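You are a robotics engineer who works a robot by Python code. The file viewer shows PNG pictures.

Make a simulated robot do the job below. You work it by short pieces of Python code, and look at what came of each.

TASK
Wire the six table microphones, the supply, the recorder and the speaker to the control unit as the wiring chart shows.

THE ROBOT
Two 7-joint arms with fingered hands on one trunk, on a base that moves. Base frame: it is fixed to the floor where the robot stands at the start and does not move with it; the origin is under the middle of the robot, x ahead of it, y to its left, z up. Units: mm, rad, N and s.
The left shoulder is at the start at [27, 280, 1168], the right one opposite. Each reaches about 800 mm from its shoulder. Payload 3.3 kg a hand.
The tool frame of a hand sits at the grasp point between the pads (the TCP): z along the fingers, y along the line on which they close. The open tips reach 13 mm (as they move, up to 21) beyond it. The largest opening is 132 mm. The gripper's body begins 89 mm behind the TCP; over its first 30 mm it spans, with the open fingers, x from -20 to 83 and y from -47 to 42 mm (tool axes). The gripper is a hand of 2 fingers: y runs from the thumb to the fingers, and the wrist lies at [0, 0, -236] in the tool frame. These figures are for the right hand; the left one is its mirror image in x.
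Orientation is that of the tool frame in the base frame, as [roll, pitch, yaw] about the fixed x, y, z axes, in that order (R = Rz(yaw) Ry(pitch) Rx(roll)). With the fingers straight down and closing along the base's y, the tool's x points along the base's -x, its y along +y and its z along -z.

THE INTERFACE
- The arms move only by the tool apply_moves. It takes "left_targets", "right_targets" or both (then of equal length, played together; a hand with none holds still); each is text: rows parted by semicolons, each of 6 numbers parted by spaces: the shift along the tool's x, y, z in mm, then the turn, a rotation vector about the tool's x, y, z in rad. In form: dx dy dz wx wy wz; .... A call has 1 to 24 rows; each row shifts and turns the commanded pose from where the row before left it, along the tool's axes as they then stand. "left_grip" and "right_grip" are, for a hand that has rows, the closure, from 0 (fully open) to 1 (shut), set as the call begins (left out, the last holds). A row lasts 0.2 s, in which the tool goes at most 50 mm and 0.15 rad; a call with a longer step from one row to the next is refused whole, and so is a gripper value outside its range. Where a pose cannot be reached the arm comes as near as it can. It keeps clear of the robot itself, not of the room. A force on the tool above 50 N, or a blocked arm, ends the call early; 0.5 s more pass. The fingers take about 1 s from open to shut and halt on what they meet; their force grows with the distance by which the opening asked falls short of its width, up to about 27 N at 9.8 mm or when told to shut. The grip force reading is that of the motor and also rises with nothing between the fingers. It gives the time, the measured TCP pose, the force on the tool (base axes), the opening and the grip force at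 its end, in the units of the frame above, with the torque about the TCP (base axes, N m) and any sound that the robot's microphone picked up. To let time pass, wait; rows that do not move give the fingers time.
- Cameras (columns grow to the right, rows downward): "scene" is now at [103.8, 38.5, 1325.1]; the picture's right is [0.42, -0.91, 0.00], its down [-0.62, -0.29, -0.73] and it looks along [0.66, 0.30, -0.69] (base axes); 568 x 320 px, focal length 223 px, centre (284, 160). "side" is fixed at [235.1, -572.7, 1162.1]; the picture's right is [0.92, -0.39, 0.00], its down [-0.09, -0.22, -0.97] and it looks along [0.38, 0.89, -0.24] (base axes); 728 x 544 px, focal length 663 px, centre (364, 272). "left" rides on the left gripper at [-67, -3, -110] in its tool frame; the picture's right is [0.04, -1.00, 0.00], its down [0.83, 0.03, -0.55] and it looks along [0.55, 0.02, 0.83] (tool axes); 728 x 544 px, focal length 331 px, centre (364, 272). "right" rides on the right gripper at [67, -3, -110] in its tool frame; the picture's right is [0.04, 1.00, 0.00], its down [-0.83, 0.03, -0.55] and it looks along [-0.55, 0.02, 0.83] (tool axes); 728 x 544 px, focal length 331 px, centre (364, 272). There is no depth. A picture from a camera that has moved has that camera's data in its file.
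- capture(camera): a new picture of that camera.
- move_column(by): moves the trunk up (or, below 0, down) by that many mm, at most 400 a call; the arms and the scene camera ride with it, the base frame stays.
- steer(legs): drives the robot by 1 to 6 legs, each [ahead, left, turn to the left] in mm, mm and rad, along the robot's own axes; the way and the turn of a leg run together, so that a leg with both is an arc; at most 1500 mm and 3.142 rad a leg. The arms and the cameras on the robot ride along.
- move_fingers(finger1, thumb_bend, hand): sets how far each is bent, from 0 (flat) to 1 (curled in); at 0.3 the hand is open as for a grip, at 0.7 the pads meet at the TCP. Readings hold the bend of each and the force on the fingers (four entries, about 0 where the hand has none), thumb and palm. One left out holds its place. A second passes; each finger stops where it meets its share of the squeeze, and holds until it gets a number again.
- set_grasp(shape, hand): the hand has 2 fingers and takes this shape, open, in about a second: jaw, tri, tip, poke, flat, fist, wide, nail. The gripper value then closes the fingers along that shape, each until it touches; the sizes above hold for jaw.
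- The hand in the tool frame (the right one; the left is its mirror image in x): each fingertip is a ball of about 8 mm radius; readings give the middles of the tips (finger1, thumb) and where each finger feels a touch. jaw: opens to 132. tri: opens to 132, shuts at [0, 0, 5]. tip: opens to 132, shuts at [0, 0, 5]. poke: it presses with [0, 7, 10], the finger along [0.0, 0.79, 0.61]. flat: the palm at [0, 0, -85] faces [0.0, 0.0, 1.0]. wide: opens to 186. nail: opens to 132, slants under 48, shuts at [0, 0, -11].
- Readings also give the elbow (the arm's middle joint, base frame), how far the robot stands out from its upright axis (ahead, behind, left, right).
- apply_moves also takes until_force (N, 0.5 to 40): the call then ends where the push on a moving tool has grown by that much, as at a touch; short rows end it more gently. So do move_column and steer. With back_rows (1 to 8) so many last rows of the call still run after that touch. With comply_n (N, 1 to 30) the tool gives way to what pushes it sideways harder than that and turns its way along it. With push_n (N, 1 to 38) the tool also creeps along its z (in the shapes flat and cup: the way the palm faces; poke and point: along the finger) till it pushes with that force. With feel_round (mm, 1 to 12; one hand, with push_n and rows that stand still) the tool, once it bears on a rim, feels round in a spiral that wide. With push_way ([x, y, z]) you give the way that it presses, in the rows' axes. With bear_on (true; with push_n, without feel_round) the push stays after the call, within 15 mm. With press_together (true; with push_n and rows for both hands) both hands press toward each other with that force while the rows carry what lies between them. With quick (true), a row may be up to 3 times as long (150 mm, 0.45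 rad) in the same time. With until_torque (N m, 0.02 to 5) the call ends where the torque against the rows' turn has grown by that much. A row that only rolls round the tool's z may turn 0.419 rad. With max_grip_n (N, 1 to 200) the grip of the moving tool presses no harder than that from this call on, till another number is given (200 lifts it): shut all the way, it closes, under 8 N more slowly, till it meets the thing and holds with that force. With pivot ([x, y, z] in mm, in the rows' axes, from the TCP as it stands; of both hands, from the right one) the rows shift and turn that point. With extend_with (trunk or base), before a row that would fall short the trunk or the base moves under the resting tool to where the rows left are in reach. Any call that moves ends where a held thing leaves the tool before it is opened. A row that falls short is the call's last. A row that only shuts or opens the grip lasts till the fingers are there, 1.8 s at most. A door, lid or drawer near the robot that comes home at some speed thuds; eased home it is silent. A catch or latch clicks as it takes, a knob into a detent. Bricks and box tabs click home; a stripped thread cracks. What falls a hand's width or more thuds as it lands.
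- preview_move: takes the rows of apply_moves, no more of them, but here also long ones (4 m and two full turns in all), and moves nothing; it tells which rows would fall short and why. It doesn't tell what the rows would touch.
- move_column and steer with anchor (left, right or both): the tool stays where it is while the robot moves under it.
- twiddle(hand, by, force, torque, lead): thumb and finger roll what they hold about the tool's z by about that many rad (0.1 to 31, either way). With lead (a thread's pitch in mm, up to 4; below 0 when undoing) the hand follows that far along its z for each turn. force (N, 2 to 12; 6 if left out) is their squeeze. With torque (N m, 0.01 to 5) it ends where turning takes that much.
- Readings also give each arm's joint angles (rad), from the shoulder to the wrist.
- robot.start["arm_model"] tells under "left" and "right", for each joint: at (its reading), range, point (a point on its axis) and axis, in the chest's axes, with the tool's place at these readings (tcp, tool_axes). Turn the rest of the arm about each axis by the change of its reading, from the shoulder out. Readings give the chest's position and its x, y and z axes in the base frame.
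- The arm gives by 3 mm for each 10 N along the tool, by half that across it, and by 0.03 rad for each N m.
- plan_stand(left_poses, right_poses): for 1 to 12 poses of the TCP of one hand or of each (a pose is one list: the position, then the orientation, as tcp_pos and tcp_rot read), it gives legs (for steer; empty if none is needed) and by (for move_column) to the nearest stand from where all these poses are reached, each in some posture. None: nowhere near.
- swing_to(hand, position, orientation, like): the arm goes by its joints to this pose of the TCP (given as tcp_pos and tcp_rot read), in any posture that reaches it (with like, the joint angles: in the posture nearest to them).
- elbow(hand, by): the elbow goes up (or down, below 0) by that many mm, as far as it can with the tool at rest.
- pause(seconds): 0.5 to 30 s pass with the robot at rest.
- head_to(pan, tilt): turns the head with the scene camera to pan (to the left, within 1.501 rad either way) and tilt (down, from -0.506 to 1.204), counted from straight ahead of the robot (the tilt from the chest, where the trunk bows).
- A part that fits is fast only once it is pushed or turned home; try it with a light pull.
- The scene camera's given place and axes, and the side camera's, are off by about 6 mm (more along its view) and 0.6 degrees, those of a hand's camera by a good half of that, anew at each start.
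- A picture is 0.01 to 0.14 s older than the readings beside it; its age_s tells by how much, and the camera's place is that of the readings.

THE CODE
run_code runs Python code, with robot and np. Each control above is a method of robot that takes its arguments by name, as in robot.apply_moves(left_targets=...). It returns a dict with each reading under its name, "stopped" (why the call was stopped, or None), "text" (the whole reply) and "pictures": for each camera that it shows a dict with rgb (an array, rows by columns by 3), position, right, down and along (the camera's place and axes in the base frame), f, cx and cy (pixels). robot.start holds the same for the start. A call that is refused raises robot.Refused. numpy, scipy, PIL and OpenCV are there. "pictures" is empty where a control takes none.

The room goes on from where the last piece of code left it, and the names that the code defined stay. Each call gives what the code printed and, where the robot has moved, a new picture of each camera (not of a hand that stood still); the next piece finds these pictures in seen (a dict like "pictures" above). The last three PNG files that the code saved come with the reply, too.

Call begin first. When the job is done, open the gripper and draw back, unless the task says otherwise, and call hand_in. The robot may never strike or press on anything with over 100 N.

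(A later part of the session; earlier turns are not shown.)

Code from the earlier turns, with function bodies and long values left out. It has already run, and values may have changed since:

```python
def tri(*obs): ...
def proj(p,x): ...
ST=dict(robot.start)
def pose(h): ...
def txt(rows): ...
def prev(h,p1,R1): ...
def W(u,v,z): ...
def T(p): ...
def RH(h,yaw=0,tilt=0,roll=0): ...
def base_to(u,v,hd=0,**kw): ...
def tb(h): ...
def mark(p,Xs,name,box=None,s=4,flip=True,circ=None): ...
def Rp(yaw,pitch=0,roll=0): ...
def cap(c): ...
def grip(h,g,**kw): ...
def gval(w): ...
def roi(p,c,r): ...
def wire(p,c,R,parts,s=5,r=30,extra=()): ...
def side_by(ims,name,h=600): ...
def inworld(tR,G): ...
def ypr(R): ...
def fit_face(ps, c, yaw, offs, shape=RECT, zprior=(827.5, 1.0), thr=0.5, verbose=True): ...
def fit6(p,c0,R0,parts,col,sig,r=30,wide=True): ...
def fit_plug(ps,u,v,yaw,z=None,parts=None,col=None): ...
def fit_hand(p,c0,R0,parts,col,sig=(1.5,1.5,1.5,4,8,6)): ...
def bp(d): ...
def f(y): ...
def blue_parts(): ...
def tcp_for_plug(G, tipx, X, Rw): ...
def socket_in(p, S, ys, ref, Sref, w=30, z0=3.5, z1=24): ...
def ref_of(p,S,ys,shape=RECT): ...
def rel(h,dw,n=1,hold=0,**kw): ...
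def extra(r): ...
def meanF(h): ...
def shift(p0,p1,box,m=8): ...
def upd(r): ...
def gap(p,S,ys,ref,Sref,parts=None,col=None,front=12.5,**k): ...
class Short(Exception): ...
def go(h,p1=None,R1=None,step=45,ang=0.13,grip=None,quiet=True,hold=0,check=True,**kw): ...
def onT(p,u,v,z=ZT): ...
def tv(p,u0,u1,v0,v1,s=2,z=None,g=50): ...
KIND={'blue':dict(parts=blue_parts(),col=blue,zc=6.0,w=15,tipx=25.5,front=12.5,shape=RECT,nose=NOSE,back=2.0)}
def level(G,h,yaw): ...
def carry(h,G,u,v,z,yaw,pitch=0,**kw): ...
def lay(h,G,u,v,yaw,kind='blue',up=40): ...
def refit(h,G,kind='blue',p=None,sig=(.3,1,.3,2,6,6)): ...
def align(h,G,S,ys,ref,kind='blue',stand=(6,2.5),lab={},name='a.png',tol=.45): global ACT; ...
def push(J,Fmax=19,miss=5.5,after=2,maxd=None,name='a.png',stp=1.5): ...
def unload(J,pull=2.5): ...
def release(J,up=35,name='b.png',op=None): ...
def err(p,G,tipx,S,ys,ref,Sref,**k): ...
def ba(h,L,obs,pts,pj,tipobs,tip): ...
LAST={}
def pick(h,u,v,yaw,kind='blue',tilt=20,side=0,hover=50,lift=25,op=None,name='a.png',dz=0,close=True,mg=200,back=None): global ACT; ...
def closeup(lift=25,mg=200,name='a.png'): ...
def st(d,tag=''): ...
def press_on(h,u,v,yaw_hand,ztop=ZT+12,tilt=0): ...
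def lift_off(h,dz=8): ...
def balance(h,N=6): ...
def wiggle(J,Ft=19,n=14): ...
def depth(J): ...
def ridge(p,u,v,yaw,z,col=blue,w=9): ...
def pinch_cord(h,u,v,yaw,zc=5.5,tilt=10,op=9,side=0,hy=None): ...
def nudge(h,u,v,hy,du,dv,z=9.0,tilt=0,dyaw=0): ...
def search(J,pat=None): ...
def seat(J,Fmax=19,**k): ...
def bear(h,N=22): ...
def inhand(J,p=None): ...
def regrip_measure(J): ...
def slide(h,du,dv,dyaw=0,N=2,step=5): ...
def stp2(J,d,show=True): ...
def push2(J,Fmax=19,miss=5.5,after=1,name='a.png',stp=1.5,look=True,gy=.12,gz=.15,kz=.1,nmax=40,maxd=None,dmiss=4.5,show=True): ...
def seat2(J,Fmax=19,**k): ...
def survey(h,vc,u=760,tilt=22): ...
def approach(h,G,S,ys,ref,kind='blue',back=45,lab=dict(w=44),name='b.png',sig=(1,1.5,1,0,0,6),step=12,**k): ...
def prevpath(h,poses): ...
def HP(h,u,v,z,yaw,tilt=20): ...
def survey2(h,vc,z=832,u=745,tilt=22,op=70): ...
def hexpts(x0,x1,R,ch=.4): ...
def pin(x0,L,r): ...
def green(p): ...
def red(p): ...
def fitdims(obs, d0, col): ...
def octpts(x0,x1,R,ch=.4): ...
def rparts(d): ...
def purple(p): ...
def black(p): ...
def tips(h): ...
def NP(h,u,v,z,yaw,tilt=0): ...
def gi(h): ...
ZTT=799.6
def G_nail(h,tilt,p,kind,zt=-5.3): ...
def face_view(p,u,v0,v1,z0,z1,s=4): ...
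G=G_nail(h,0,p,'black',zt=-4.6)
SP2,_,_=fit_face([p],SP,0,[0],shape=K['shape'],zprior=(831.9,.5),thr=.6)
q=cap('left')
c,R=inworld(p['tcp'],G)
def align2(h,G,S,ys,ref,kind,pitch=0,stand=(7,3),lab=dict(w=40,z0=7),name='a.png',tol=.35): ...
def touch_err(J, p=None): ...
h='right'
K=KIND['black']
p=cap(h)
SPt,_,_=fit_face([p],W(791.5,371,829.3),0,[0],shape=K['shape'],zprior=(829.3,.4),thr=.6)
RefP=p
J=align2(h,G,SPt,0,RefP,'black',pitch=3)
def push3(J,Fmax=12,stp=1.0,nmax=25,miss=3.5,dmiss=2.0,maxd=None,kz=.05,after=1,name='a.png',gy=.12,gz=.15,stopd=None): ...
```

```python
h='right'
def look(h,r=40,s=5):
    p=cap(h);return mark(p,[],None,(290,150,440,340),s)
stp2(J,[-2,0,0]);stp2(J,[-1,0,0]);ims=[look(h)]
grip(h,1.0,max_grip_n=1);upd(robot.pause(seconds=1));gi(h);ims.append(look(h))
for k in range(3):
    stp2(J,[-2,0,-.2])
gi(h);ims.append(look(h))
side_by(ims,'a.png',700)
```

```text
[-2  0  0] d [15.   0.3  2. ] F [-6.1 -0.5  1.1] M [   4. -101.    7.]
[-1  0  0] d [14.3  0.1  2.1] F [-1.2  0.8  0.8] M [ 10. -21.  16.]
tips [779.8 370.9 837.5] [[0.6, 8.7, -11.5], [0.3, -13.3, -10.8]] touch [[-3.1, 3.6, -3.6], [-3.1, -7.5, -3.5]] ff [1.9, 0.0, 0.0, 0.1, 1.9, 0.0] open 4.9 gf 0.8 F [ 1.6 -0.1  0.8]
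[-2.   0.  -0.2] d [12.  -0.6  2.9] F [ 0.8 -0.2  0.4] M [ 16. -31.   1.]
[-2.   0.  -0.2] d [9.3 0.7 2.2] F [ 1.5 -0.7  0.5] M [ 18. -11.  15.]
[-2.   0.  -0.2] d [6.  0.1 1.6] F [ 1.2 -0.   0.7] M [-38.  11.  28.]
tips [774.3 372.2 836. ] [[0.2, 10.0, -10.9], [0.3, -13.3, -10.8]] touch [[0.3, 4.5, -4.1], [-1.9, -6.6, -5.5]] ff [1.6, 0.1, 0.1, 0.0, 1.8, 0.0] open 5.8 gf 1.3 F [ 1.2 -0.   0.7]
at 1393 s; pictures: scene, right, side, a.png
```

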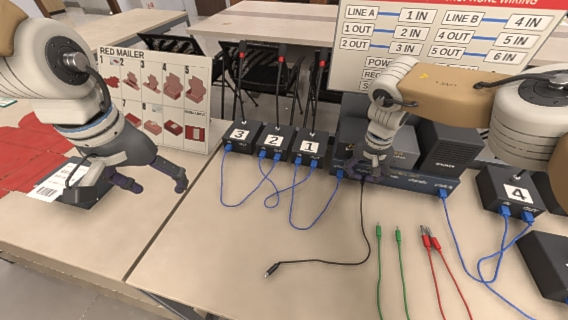

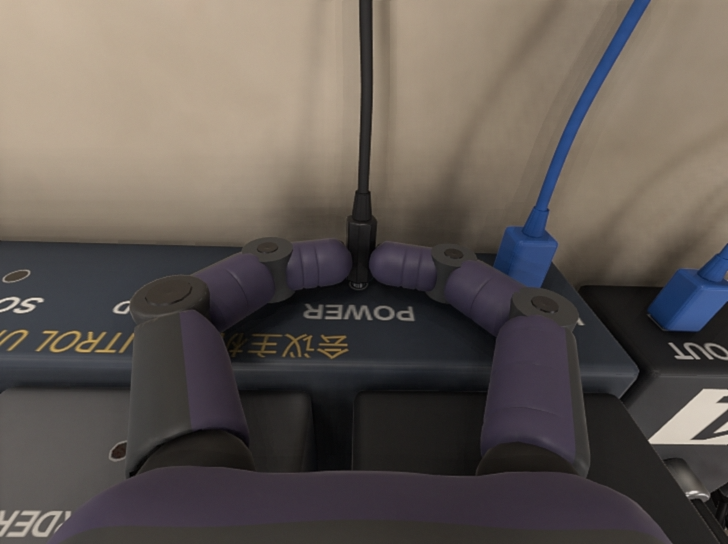

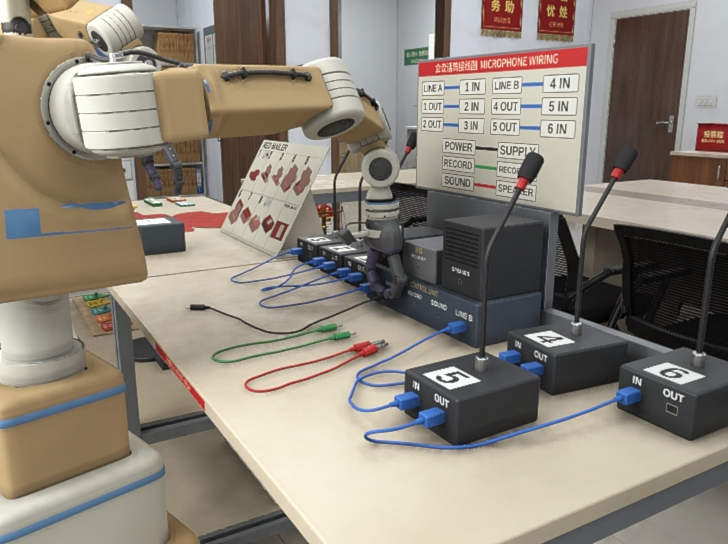

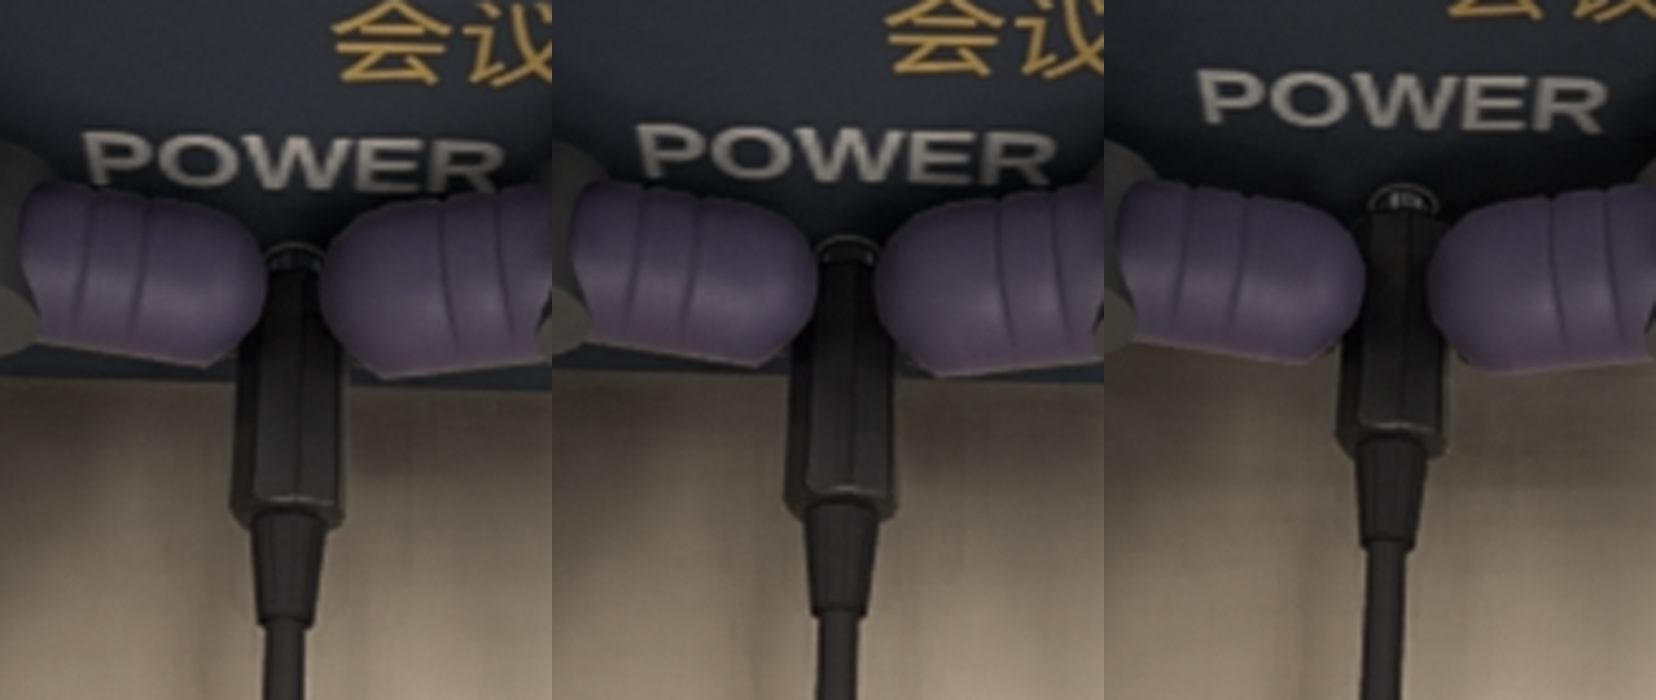

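```python
h='right'
t0=tips(h)
grip(h,gval(19),max_grip_n=200);upd(robot.pause(seconds=.6));ims=[look(h)]
R=RH(h,0,15);ym=np.mean(ST[h+'_fingertips'],0)
tgt=W(770.5,T(t0)[1],829.3)
go(h,tgt-R@ym,R,step=3,ang=.05,hold=3);gi(h);ims.append(look(h))
s=cap('side');ims.append(mark(s,[],None,roi(s,tgt,50),8,flip=False))
side_by(ims,'a.png',700)
```

```text
tips [771.5 371.  829.9] [[-0.3, 16.7, -11.3], [0.6, -17.8, -10.3]] touch None ff [0.0, 0.1, 0.0, 0.1, 0.0, 0.0] open 17.6 gf 0.1 F [0.2 0.1 0. ]
at 1397 s; pictures: scene, right, side, a.png
```

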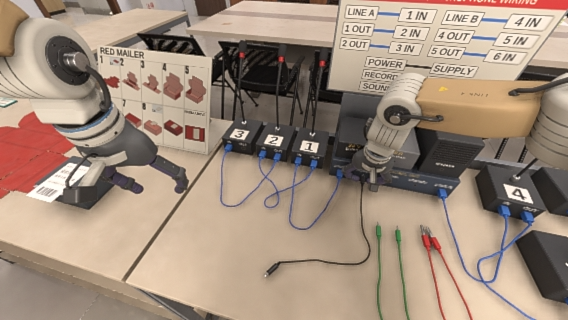

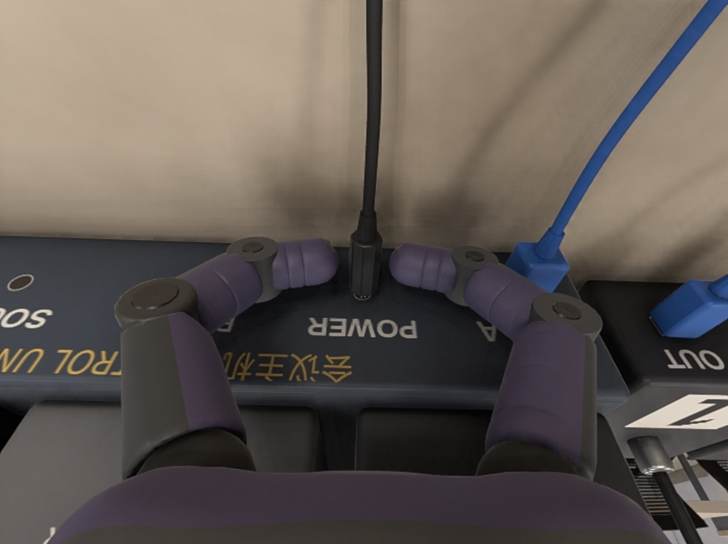

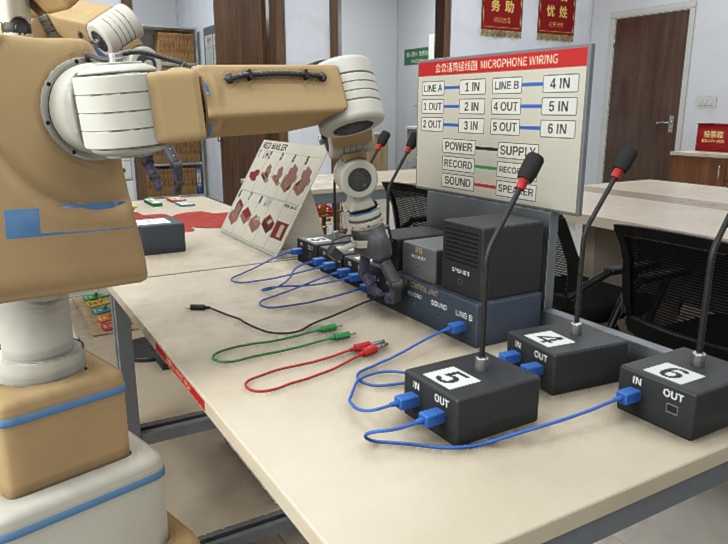

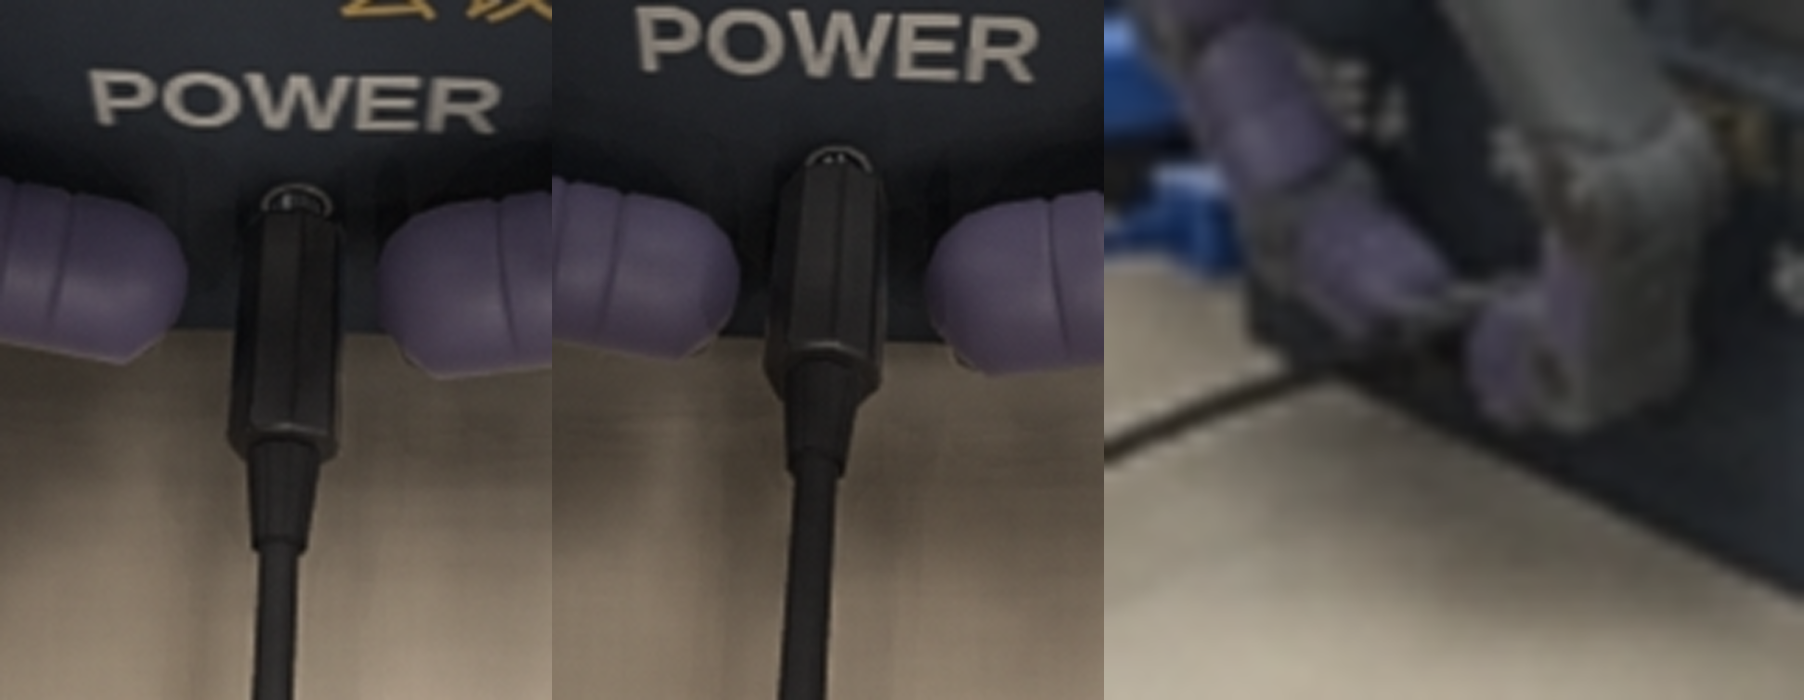

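```python
h='right'
grip(h,1.0,max_grip_n=4);upd(robot.pause(seconds=1));gi(h)
grip(h,1.0,max_grip_n=22);upd(robot.pause(seconds=1));gi(h);ims=[look(h)]
def push4(J,Fmax=16,stp=1.0,nmax=16,after=1,gy=.12,gz=.15,kz=0):
    h=J['h'];Rs=Rp(J['ys']);F=Rs.T@meanF(h);snap=False;cnt=0;why='steps'
    for k in range(nmax):
        Fe=F[1:]-[0,kz*max(-F[0],0)]
        lat=np.clip(np.where(np.abs(Fe)>.7,Fe*[gy,gz],0),-.5,.5)
        r=rel(h,Rs@np.r_[stp,lat],1,3);F=Rs.T@meanF(h)
        print((Rs.T@(tips(h)-J['S'])).round(1),'F',F.round(1),'op',ST[h+'_opening'])
        if 'out of reach' in r['text'] or 'z of: [0.0, 0.0]' in r['text']: why='reach';break
        if r['stopped']: why=r['stopped'];break
        if r.get('heard'): snap=True
        if snap:
            cnt+=1
            if cnt>after: why='snap';break
        if -F[0]>Fmax: why='force';break
        if (Rs.T@(tips(h)-J['S']))[0]>-12.5: why='near face';break
    print('end',why,snap);return snap,why
res=push4(J);ims.append(look(h));side_by(ims,'a.png',700)
```

```text
tips [771.9 371.  830.7] [[-0.5, 11.5, -10.4], [-0.3, -13.0, -12.7]] touch [[-0.4, 6.0, -11.2], [0.3, -5.9, -11.3]] ff [2.7, 0.0, 0.0, 0.0, 2.4, 0.0] open 9.8 gf 4.1 F [ 0.2  0.1 -0.1]
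tips [771.6 371.1 831.3] [[-0.1, 10.5, -12.6], [-0.5, -12.0, -11.7]] touch [[0.3, 6.0, -11.2], [-0.4, -5.6, -10.9]] ff [18.4, 0.0, 0.0, 0.1, 17.7, 0.0] open 6.3 gf 22.4 F [0.3 0.4 0.2]
[-19.7  -0.6   2.3] F [-1.1  0.9 -0. ] op 6.7
[-19.7  -0.6   2.4] F [-1.5  1.2  0.4] op 6.7
[-19.1   0.5   2.4] F [-6.  -0.2  0.2] op 6.7
[-18.8   0.3   2.2] F [-7.5  0.1  0.1] op 6.6
[-17.8  -0.5   2.2] F [-7.5 -1.  -0.1] op 6.7
   HEARD snap t 1406.5
[-16.8   0.1   2.5] F [-7.  -0.4  0.1] op 6.6
[-16.3   0.3   2.6] F [-8.9 -1.7 -0.1] op 6.7
end snap True
at 1407 s; pictures: scene, right, side, a.png
```

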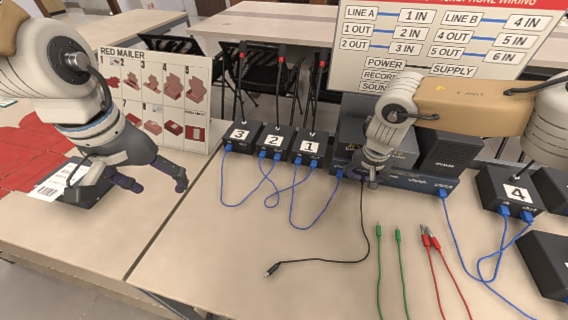

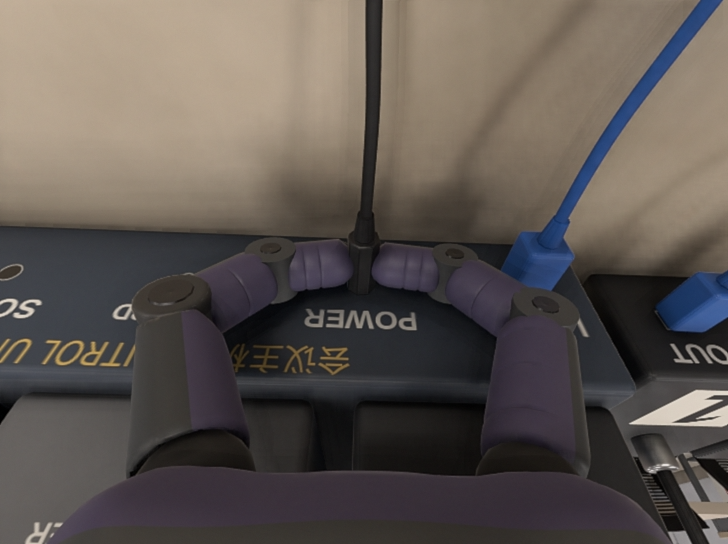

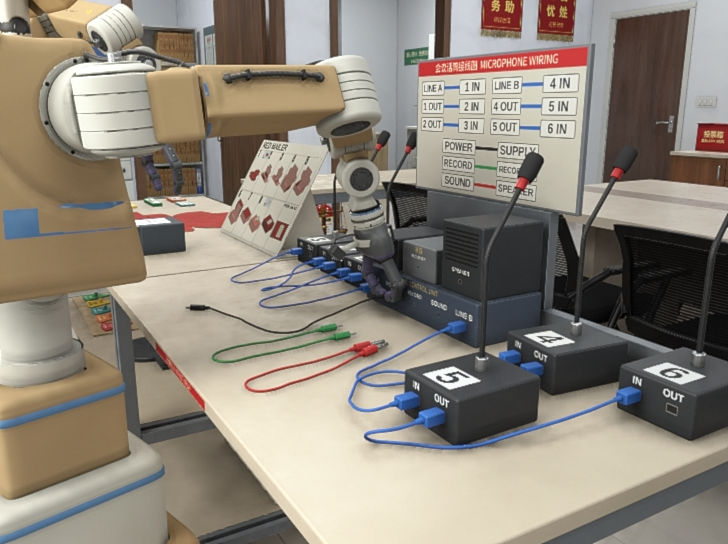

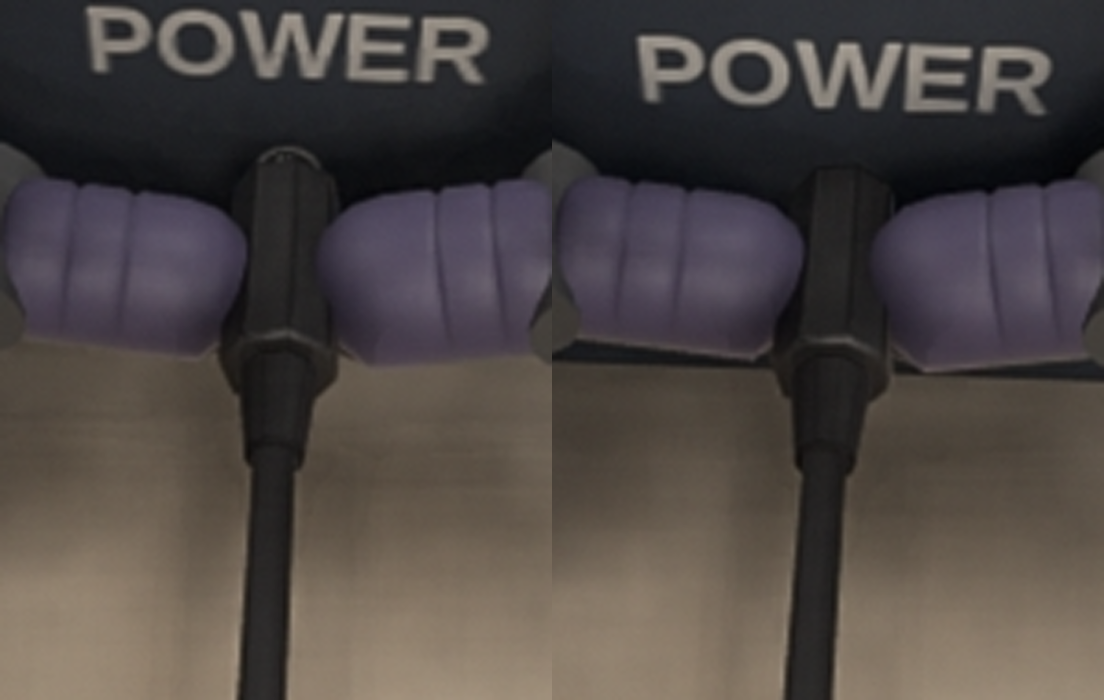

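```python
def finish(J,op=18,up=40,name='b.png'):
    h=J['h'];Rs=Rp(J['ys'])
    for k in range(3):
        if -(Rs.T@meanF(h))[0]>10.5: break
        rel(h,Rs[:,0],1,3);print((Rs.T@(tips(h)-J['S'])).round(1),(Rs.T@meanF(h)).round(1))
    unload(J,pull=2.5);print((Rs.T@(tips(h)-J['S'])).round(1))
    grip(h,gval(op),max_grip_n=200);upd(robot.pause(seconds=.6));p1=cap(h)
    p0,R0=pose(h);go(h,p0-R0[:,2]*up-Rs[:,0]*5,R0,step=10,hold=3,check=False)
    p=cap(h);side_by([mark(q,[],None,roi(q,J['S']-Rs[:,0]*12,35),6) for q in(p1,p)],name)
finish(J)
```

```text
[-13.9  -0.5   3.1] [-10.6  -1.2   1.5]
unload [[-11, -1, 2], [-7, 0, 2], [-1, 0, 2], [2, 0, 0], [5, 0, 0]]
[-16.2   0.4   3.5]
at 1416 s; pictures: scene, right, side, b.png
```

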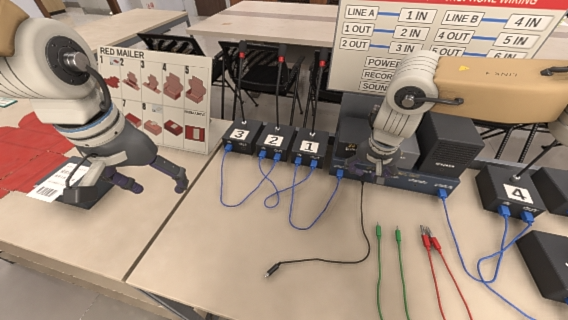

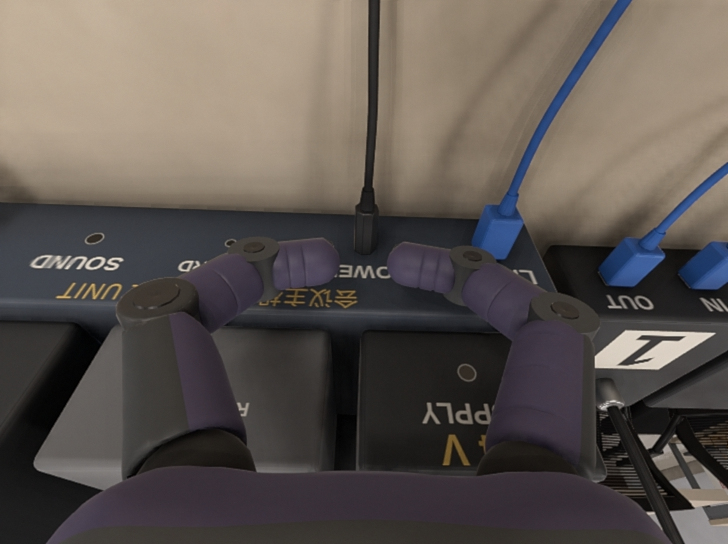

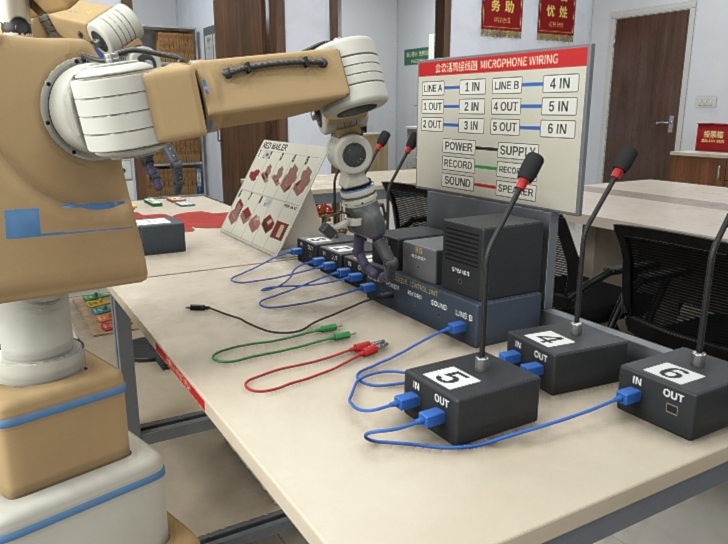

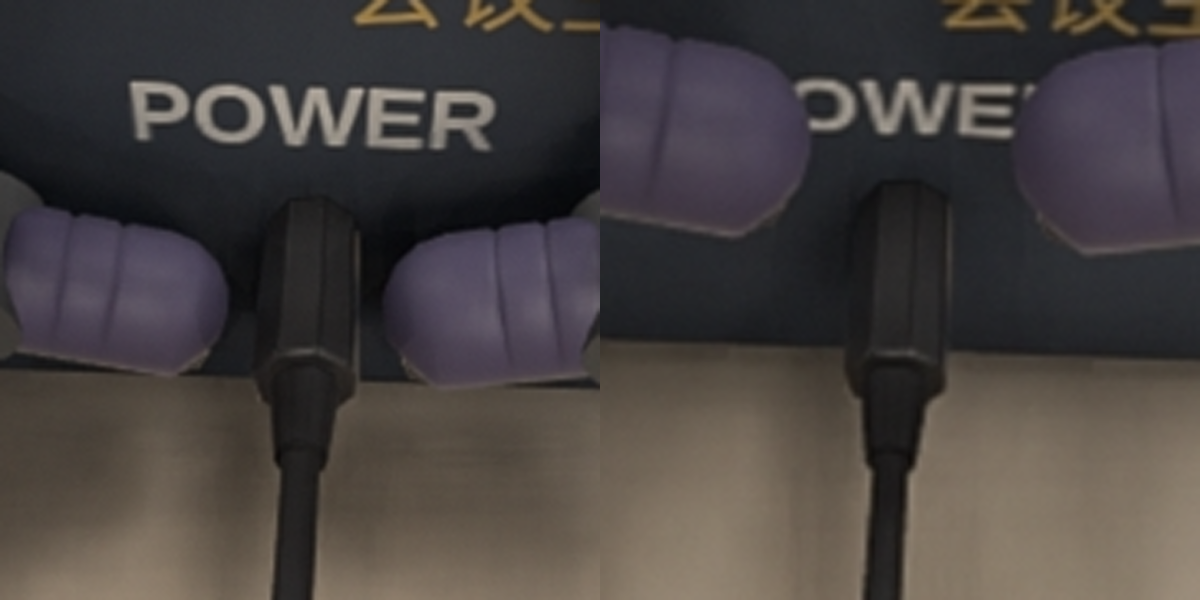

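```python
h='right';ACT=h
go(h,pose(h)[0]+W(-60,-40,25),None,step=25)
go(h,W(660,285,900),RH(h,0,10),step=30)
upd(robot.set_grasp(shape='jaw',hand='right'))
go(h,*HP(h,640,283,852,0,10),step=25,grip=gval(20),hold=7)
K=KIND['green'];p=cap(h)
xr,e=fit_plug([p],639,282,0,ZTT+5.6,K['parts'],K['col']);print(xr,e)
xl,e=fit_plug([p],639,329,0,ZTT+5.6,K['parts'],K['col']);print(xl,e)
side_by([wire(p,W(xr[0],xr[1],xr[3]),Rp(xr[2]),K['parts']+K['nose'],r=40),tv(p,580,760,180,400,3,ZTT+5,25)],'a.png')
```

```text
[638.11 280.23  -0.2  805.2 ] 0.018
[638.17 325.28   1.6  805.2 ] 0.025
at 1422 s; pictures: scene, right, side, a.png
```

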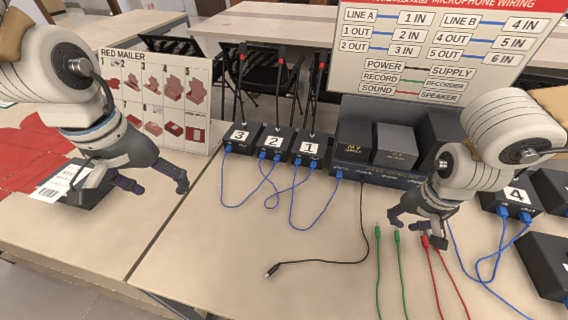

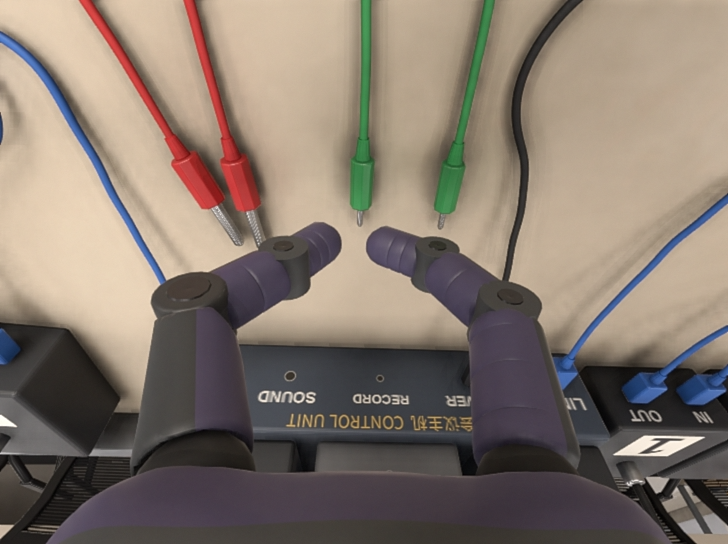

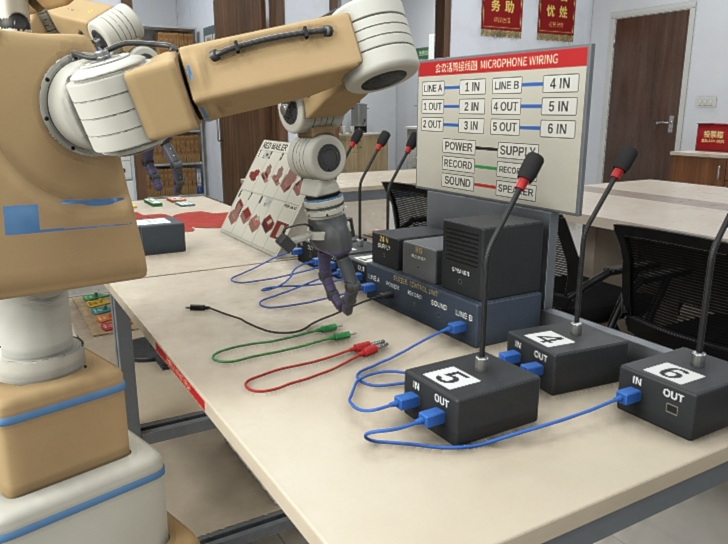

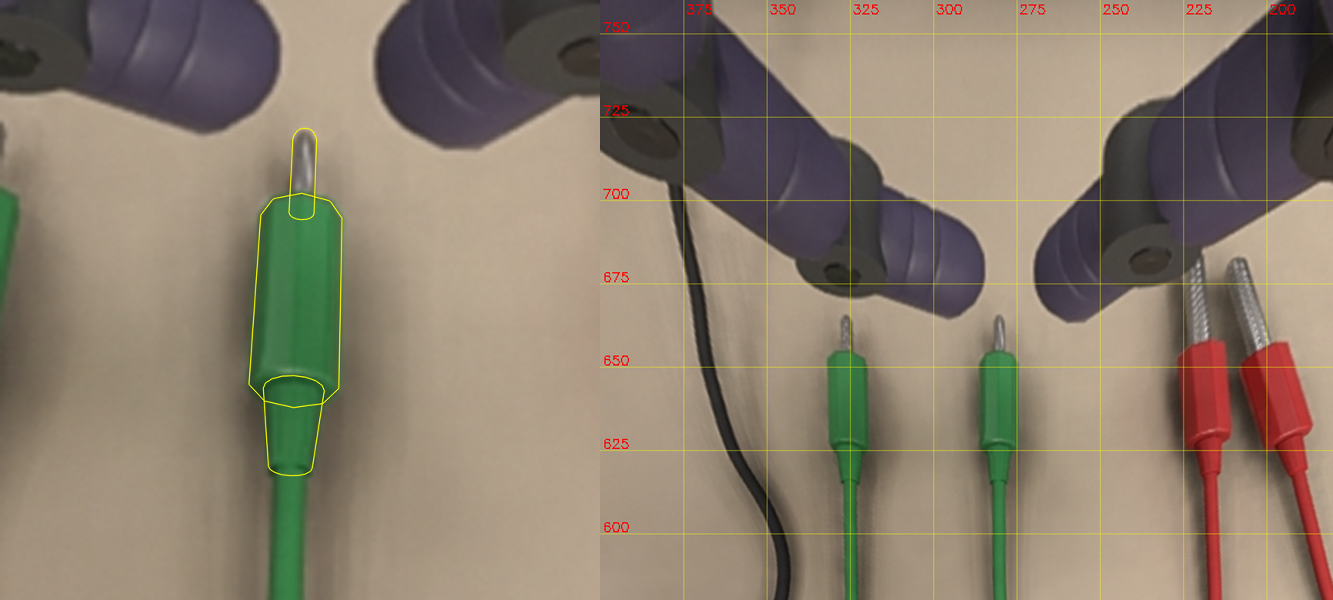

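```python
def down_way(h): return (pose(h)[1].T@np.array([0,0,-1.])).round(4).tolist()
def set_open(h,w):
    for k in range(4):
        grip(h,gval(w),max_grip_n=200);upd(robot.pause(seconds=.5))
        if abs(ST[h+'_opening']-w)<2.6: break
def pick_round(h,u,v,yaw,kind,shape='nail',tilt=0,op=None,back=0,side=0,lift=20,N=(5,12),name='a.png',zmax=814,hover=True):
    K=KIND[kind];op=op or K['w']+8;zp=ZTT+K['zc'];tz=-11.5 if shape=='nail' else 4.7
    def tgt(x,z): 
        R=RH(h,x[2],tilt);return W(x[0],x[1],z)+Rp(x[2])@np.array([-back,side,0])-R@np.array([0,-.5,tz]),R
    fp=lambda p,x,z=zp: fit_plug([p],x[0],x[1],x[2],z,K['parts'],K['col'])
    x=np.array([u,v,yaw],float)
    if hover: go(h,*tgt(x,855),step=30,hold=3)
    set_open(h,op)
    p=cap(h);x1,e=fp(p,x);print('fit1',x1,e);ims=[wire(p,W(x1[0],x1[1],zp),Rp(x1[2]),K['parts']+K['nose'],r=45)]
    if e>K.get('emax',.1) or np.hypot(*(x1[:2]-x[:2]))>15: side_by(ims,name);raise Short('bad plug fit')
    go(h,*tgt(x1,828),step=15,hold=3)
    p=cap(h);x2,e=fp(p,x1);print('fit2',x2,e)
    if e>K.get('emax',.1): side_by(ims,name);raise Short('bad plug fit')
    t,R=tgt(x2,809);d=t-p['tcp'][0]
    go(h,pose(h)[0]+[d[0],d[1],0],R,hold=2)
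    r=rel(h,[0,0,d[2]-4],10,until_force=2.5)
    upd(robot.apply_moves(**{h+'_targets':txt([np.zeros(6)]*3)},push_n=3,push_way=down_way(h)))
    p=cap(h);x3,e=fp(p,x2);t,Rt=p['tcp'];tc=t+Rt@np.mean(ST[h+'_fingertips'],0);off=Rp(x3[2]).T@(tc-W(x3[0],x3[1],zp))
    print('down',T(tc).round(1),'fit3',x3,e,'tips-plug',off.round(1),ST.get(h+'_touch'))
    ims.append(wire(p,W(x3[0],x3[1],zp),Rp(x3[2]),K['parts']+K['nose'],r=35))
    LAST.update(x=x3,off=off,p=p,ims=ims)
    if tc[2]>zmax or abs(off[1])>(op-K['w'])/2+.5: side_by(ims,name);raise Short('not well placed')
    upd(robot.apply_moves(**{h+'_targets':txt([np.zeros(6)]*8),h+'_grip':1.0},max_grip_n=N[0],push_n=3,push_way=down_way(h)));gi(h)
    rel(h,[0,0,8],1,2)
    if N[1]>N[0]: grip(h,1.0,max_grip_n=N[1]);upd(robot.pause(seconds=1))
    rel(h,[0,0,lift-8],2,2);gi(h)
    p=cap(h)
    if shape=='nail': G=G_nail(h,0,p,kind,zt=-4.8)
    else: G=G_nail(h,tilt,p,kind,zt=4.7+(tc[2]-zp))
    print('held',G[0].round(1),G[2:]);ims.append(wire(p,*inworld(p['tcp'],G),K['parts']+K['nose'],r=35));side_by(ims,name,520)
    return G
print(ST['right_opening'])
G=pick_round('right',*xr[:3],'green',shape='jaw',tilt=10,N=(5,5),hover=False)
```

```text
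20.6
fit1 [638.12 280.33  -0.2  805.2 ] 0.018
fit2 [638.74 281.52  -0.6  805.2 ] 0.027
down [639.8 282.  810.5] fit3 [639.56 281.7   -0.4  805.2 ] 0.029 tips-plug [0.2 0.3 5.3] [None, [4.8, -20.5, 14.3]]
tips [637.2 280.5 809.9] [[0.3, 11.4, 5.6], [0.4, -10.8, 4.6]] touch [[-0.1, 5.9, 7.2], [1.9, -6.9, 9.7]] ff [3.9, 0.0, 0.0, 0.1, 5.7, 0.0] open 7.8 gf 4.9 F [ 0.1 -0.9  2.7]
tips [637.  281.6 829.2] [[0.3, 11.4, 5.6], [0.4, -10.8, 4.6]] touch [[-0.4, 6.3, 7.2], [-0.3, -4.8, 6.8]] ff [3.6, 0.0, 0.0, 0.1, 3.5, 0.0] open 7.4 gf 4.4 F [-0.2  0.1 -0.3]
held [ 0.9 -0.3  9.8] (array([-0.9, -0.6,  0. ,  0. ,  0. , -0.1]), 0.019)
at 1432 s; pictures: scene, right, side, a.png
```

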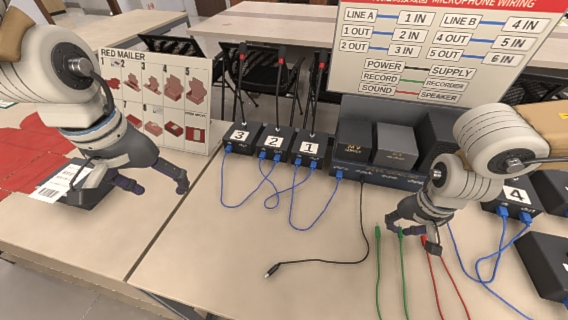

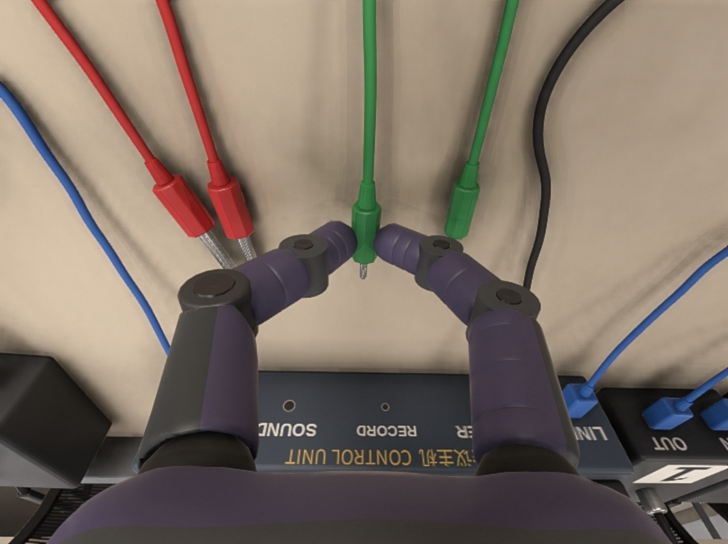

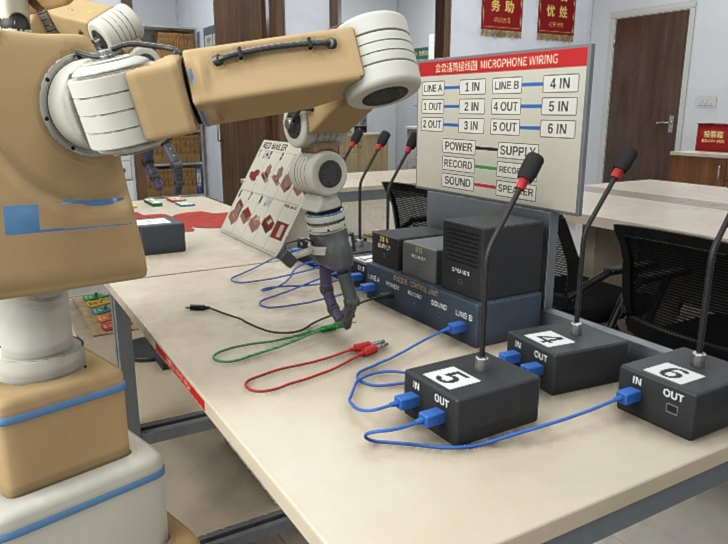

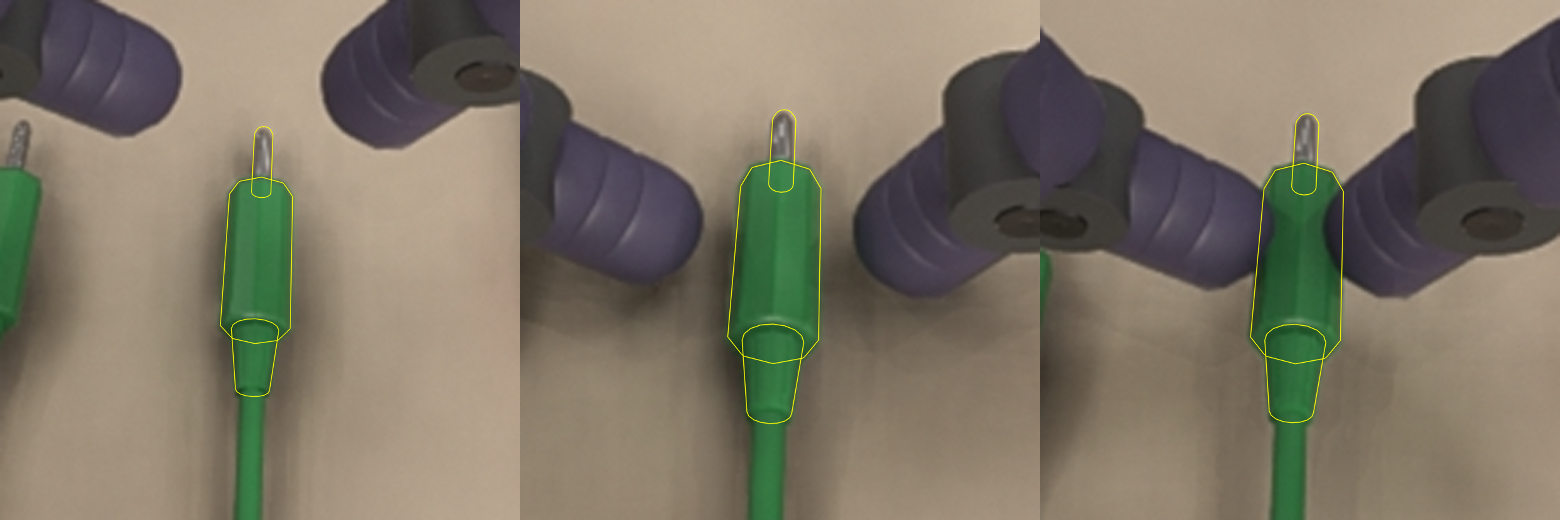

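```python
h='right';K=KIND['green']
carry(h,G,690,292,832,0,0,step=10)
carry(h,G,742,302,829.5,0,0,step=10,hold=4)
p=cap(h);gi(h)
G1=fit_hand(p,*inworld(p['tcp'],G),K['parts'],K['col'],(2,1.5,0,0,8,6));print(G1[0].round(1),G1[2:])
G=fit_hand(p,*inworld(p['tcp'],G),K['parts'],K['col'],(2,1.5,0,0,0,6));print(G[0].round(1),G[2:])
SRt,_,_=fit_face([p],W(791,302.4,829.3),0,[0],shape=K['shape'],zprior=(829.3,.4),thr=.6)
print(prev(h,pose(h)[0]+W(60,0,0),pose(h)[1]))
RefR=p
J=align2(h,G,SRt,0,RefR,'green',pitch=0)
```

```text
tips [739.5 304.6 834.2] [[-0.5, 10.9, 4.9], [0.4, -10.8, 4.6]] touch [[-0.1, 6.6, 7.3], [0.5, -4.9, 7.0]] ff [3.9, 0.0, 0.0, 0.0, 4.0, 0.0] open 7.9 gf 5.0 F [-0.   0.  -0.2]
[ 0.9 -0.6  9.8] (array([-0. , -0.3,  0. ,  0. , -4.4,  0.6]), 0.018)
[ 0.7 -0.5  9.8] (array([ 0.2, -0.2,  0. ,  0. ,  0. ,  0.8]), 0.023)
face [791.5 301.7 829.3  -0. ] n [0.97] chi 0.0 last d [ 0.  0. -0.]
every row is in reach
right fingertips at the last pose, as now bent (base frame): [[755.0, 414.0, 833.0], [757.0, 392.0, 834.0]]
align [-5.   0.4 -2.1] 0.96
align [-6.1 -0.2  0.1] 0.98
align [-6.1 -0.2  0.1] 0.98
align [-4.  -0.6 -0.3] 0.98
align [-3.6 -0.6  0.1] 0.98
align [-3.4 -0.7  1.3] 0.98
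align [-3.6  0.4  1. ] 0.98
at 1441 s; pictures: scene, right, side, a.png
```

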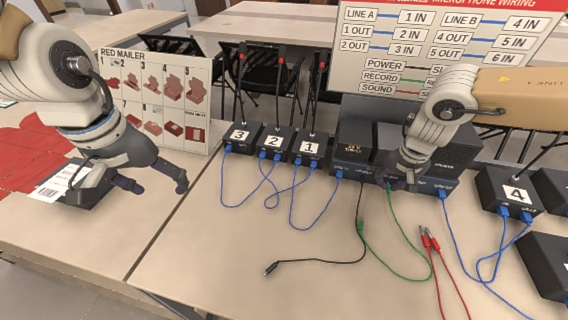

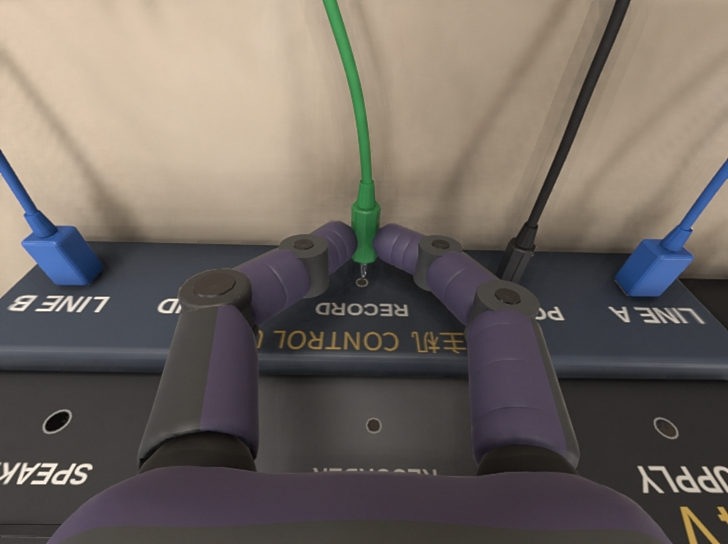

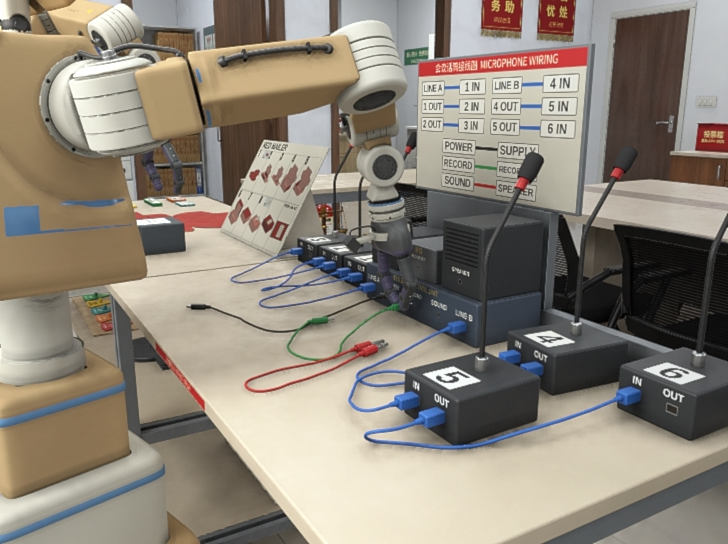

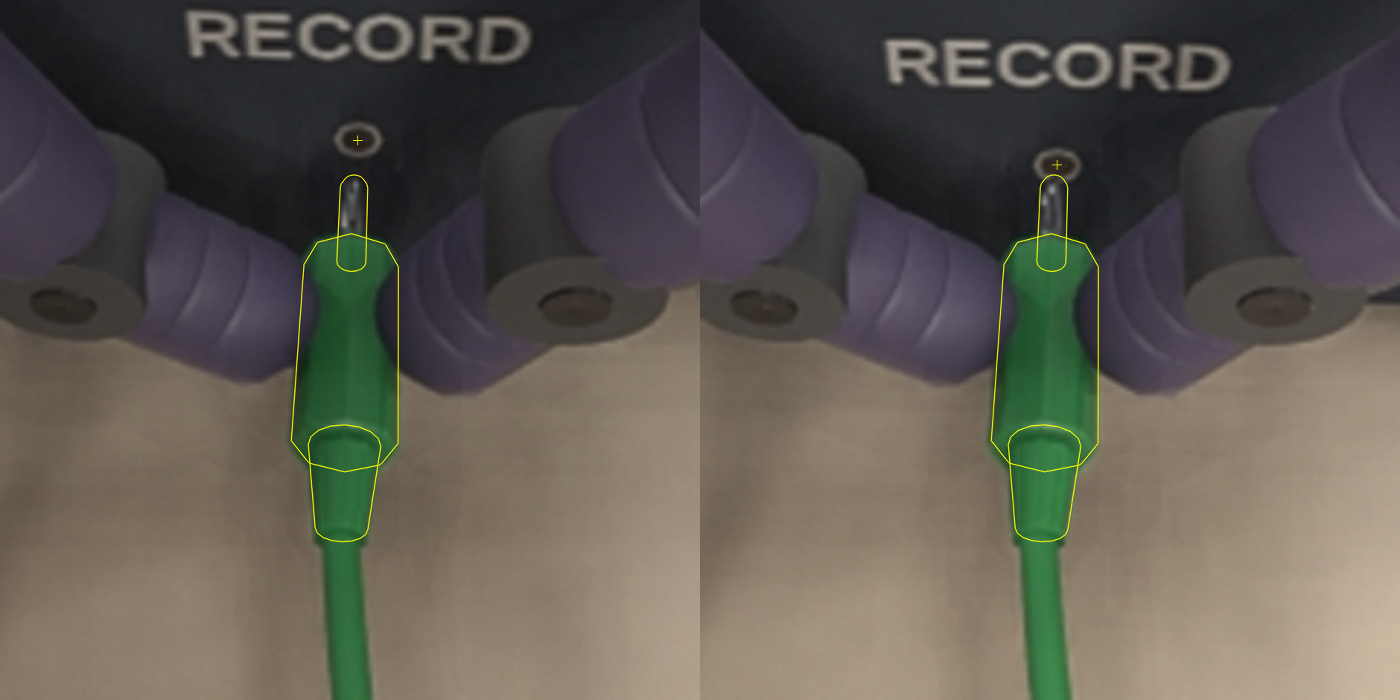

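```python
rel('right',W(0,-.3,-.8),1,2)
print(push3(J,Fmax=3.2,miss=1.8,dmiss=3,kz=.1,stopd=12))
```

```text
[-2.2 -0.7  0.4] F [-0.1 -0.  -0. ] e [-1.  -0.6 -0.8] if touching [-0.  -0.6 -1.9] 0.98 op 6.8
[-1.   0.6 -0.7] F [-0.2  0.2  0. ] e [-0.8  0.3 -1.5] if touching [ 0.   0.3 -2.3] 0.96 op 6.8
[-0.5  0.2 -1.4] F [ 0.1 -0.3 -0.1] e [-0.5  0.6 -1.4] if touching [-0.   0.6 -1.9] 0.97 op 6.7
[-0.8 -1.2 -1.9] F [ 0.2 -0.2 -0.2] e [ 0.7 -0.5 -1.3] if touching [ 0.  -0.5 -0.7] 0.97 op 6.7
[ 0.6 -0.8 -0. ] F [ 0.1 -0.3 -0.5] e [ 1.3  0.5 -1.8] if touching [ 0.   0.4 -0.5] 0.97 op 6.7
[ 3.4 -1.2 -0.5] F [-0.4 -0.2 -0.3] e [ 2.4 -0.3 -0.7] if touching [ 0.  -0.4  1.8] 0.97 op 6.7
[ 3.7 -0.5 -1.5] F [-0.4  0.2 -0. ] e [ 3.7 -0.1 -1.3] if touching [-0.  -0.2  2.5] 0.96 op 6.7
[ 4.4  0.4 -1.3] F [-1.4 -0.  -0.2] e [ 5.1  0.2 -1.3] if touching [-0.   0.1  3.9] 0.96 op 6.7
[ 5.4 -1.  -1. ] F [-2.3  0.   0.2] e [ 6.2 -0.6 -2.1] if touching [-0.  -0.8  4.3] 0.94 op 6.7
[ 5.  -0.8 -0.5] F [-2.9  0.3  0. ] e [ 6.7 -0.3 -1.7] if touching [ 0.  -0.5  5.4] 0.94 op 6.8
[ 6.9 -1.3 -1.2] F [-3.5 -0.   0.6] e [ 7.1  0.  -2. ] if touching [ 0.  -0.1  5.4] 0.94 op 7.1
end: force snap False
(False, 'force')
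at 1452 s; pictures: scene, right, side, a.png
```

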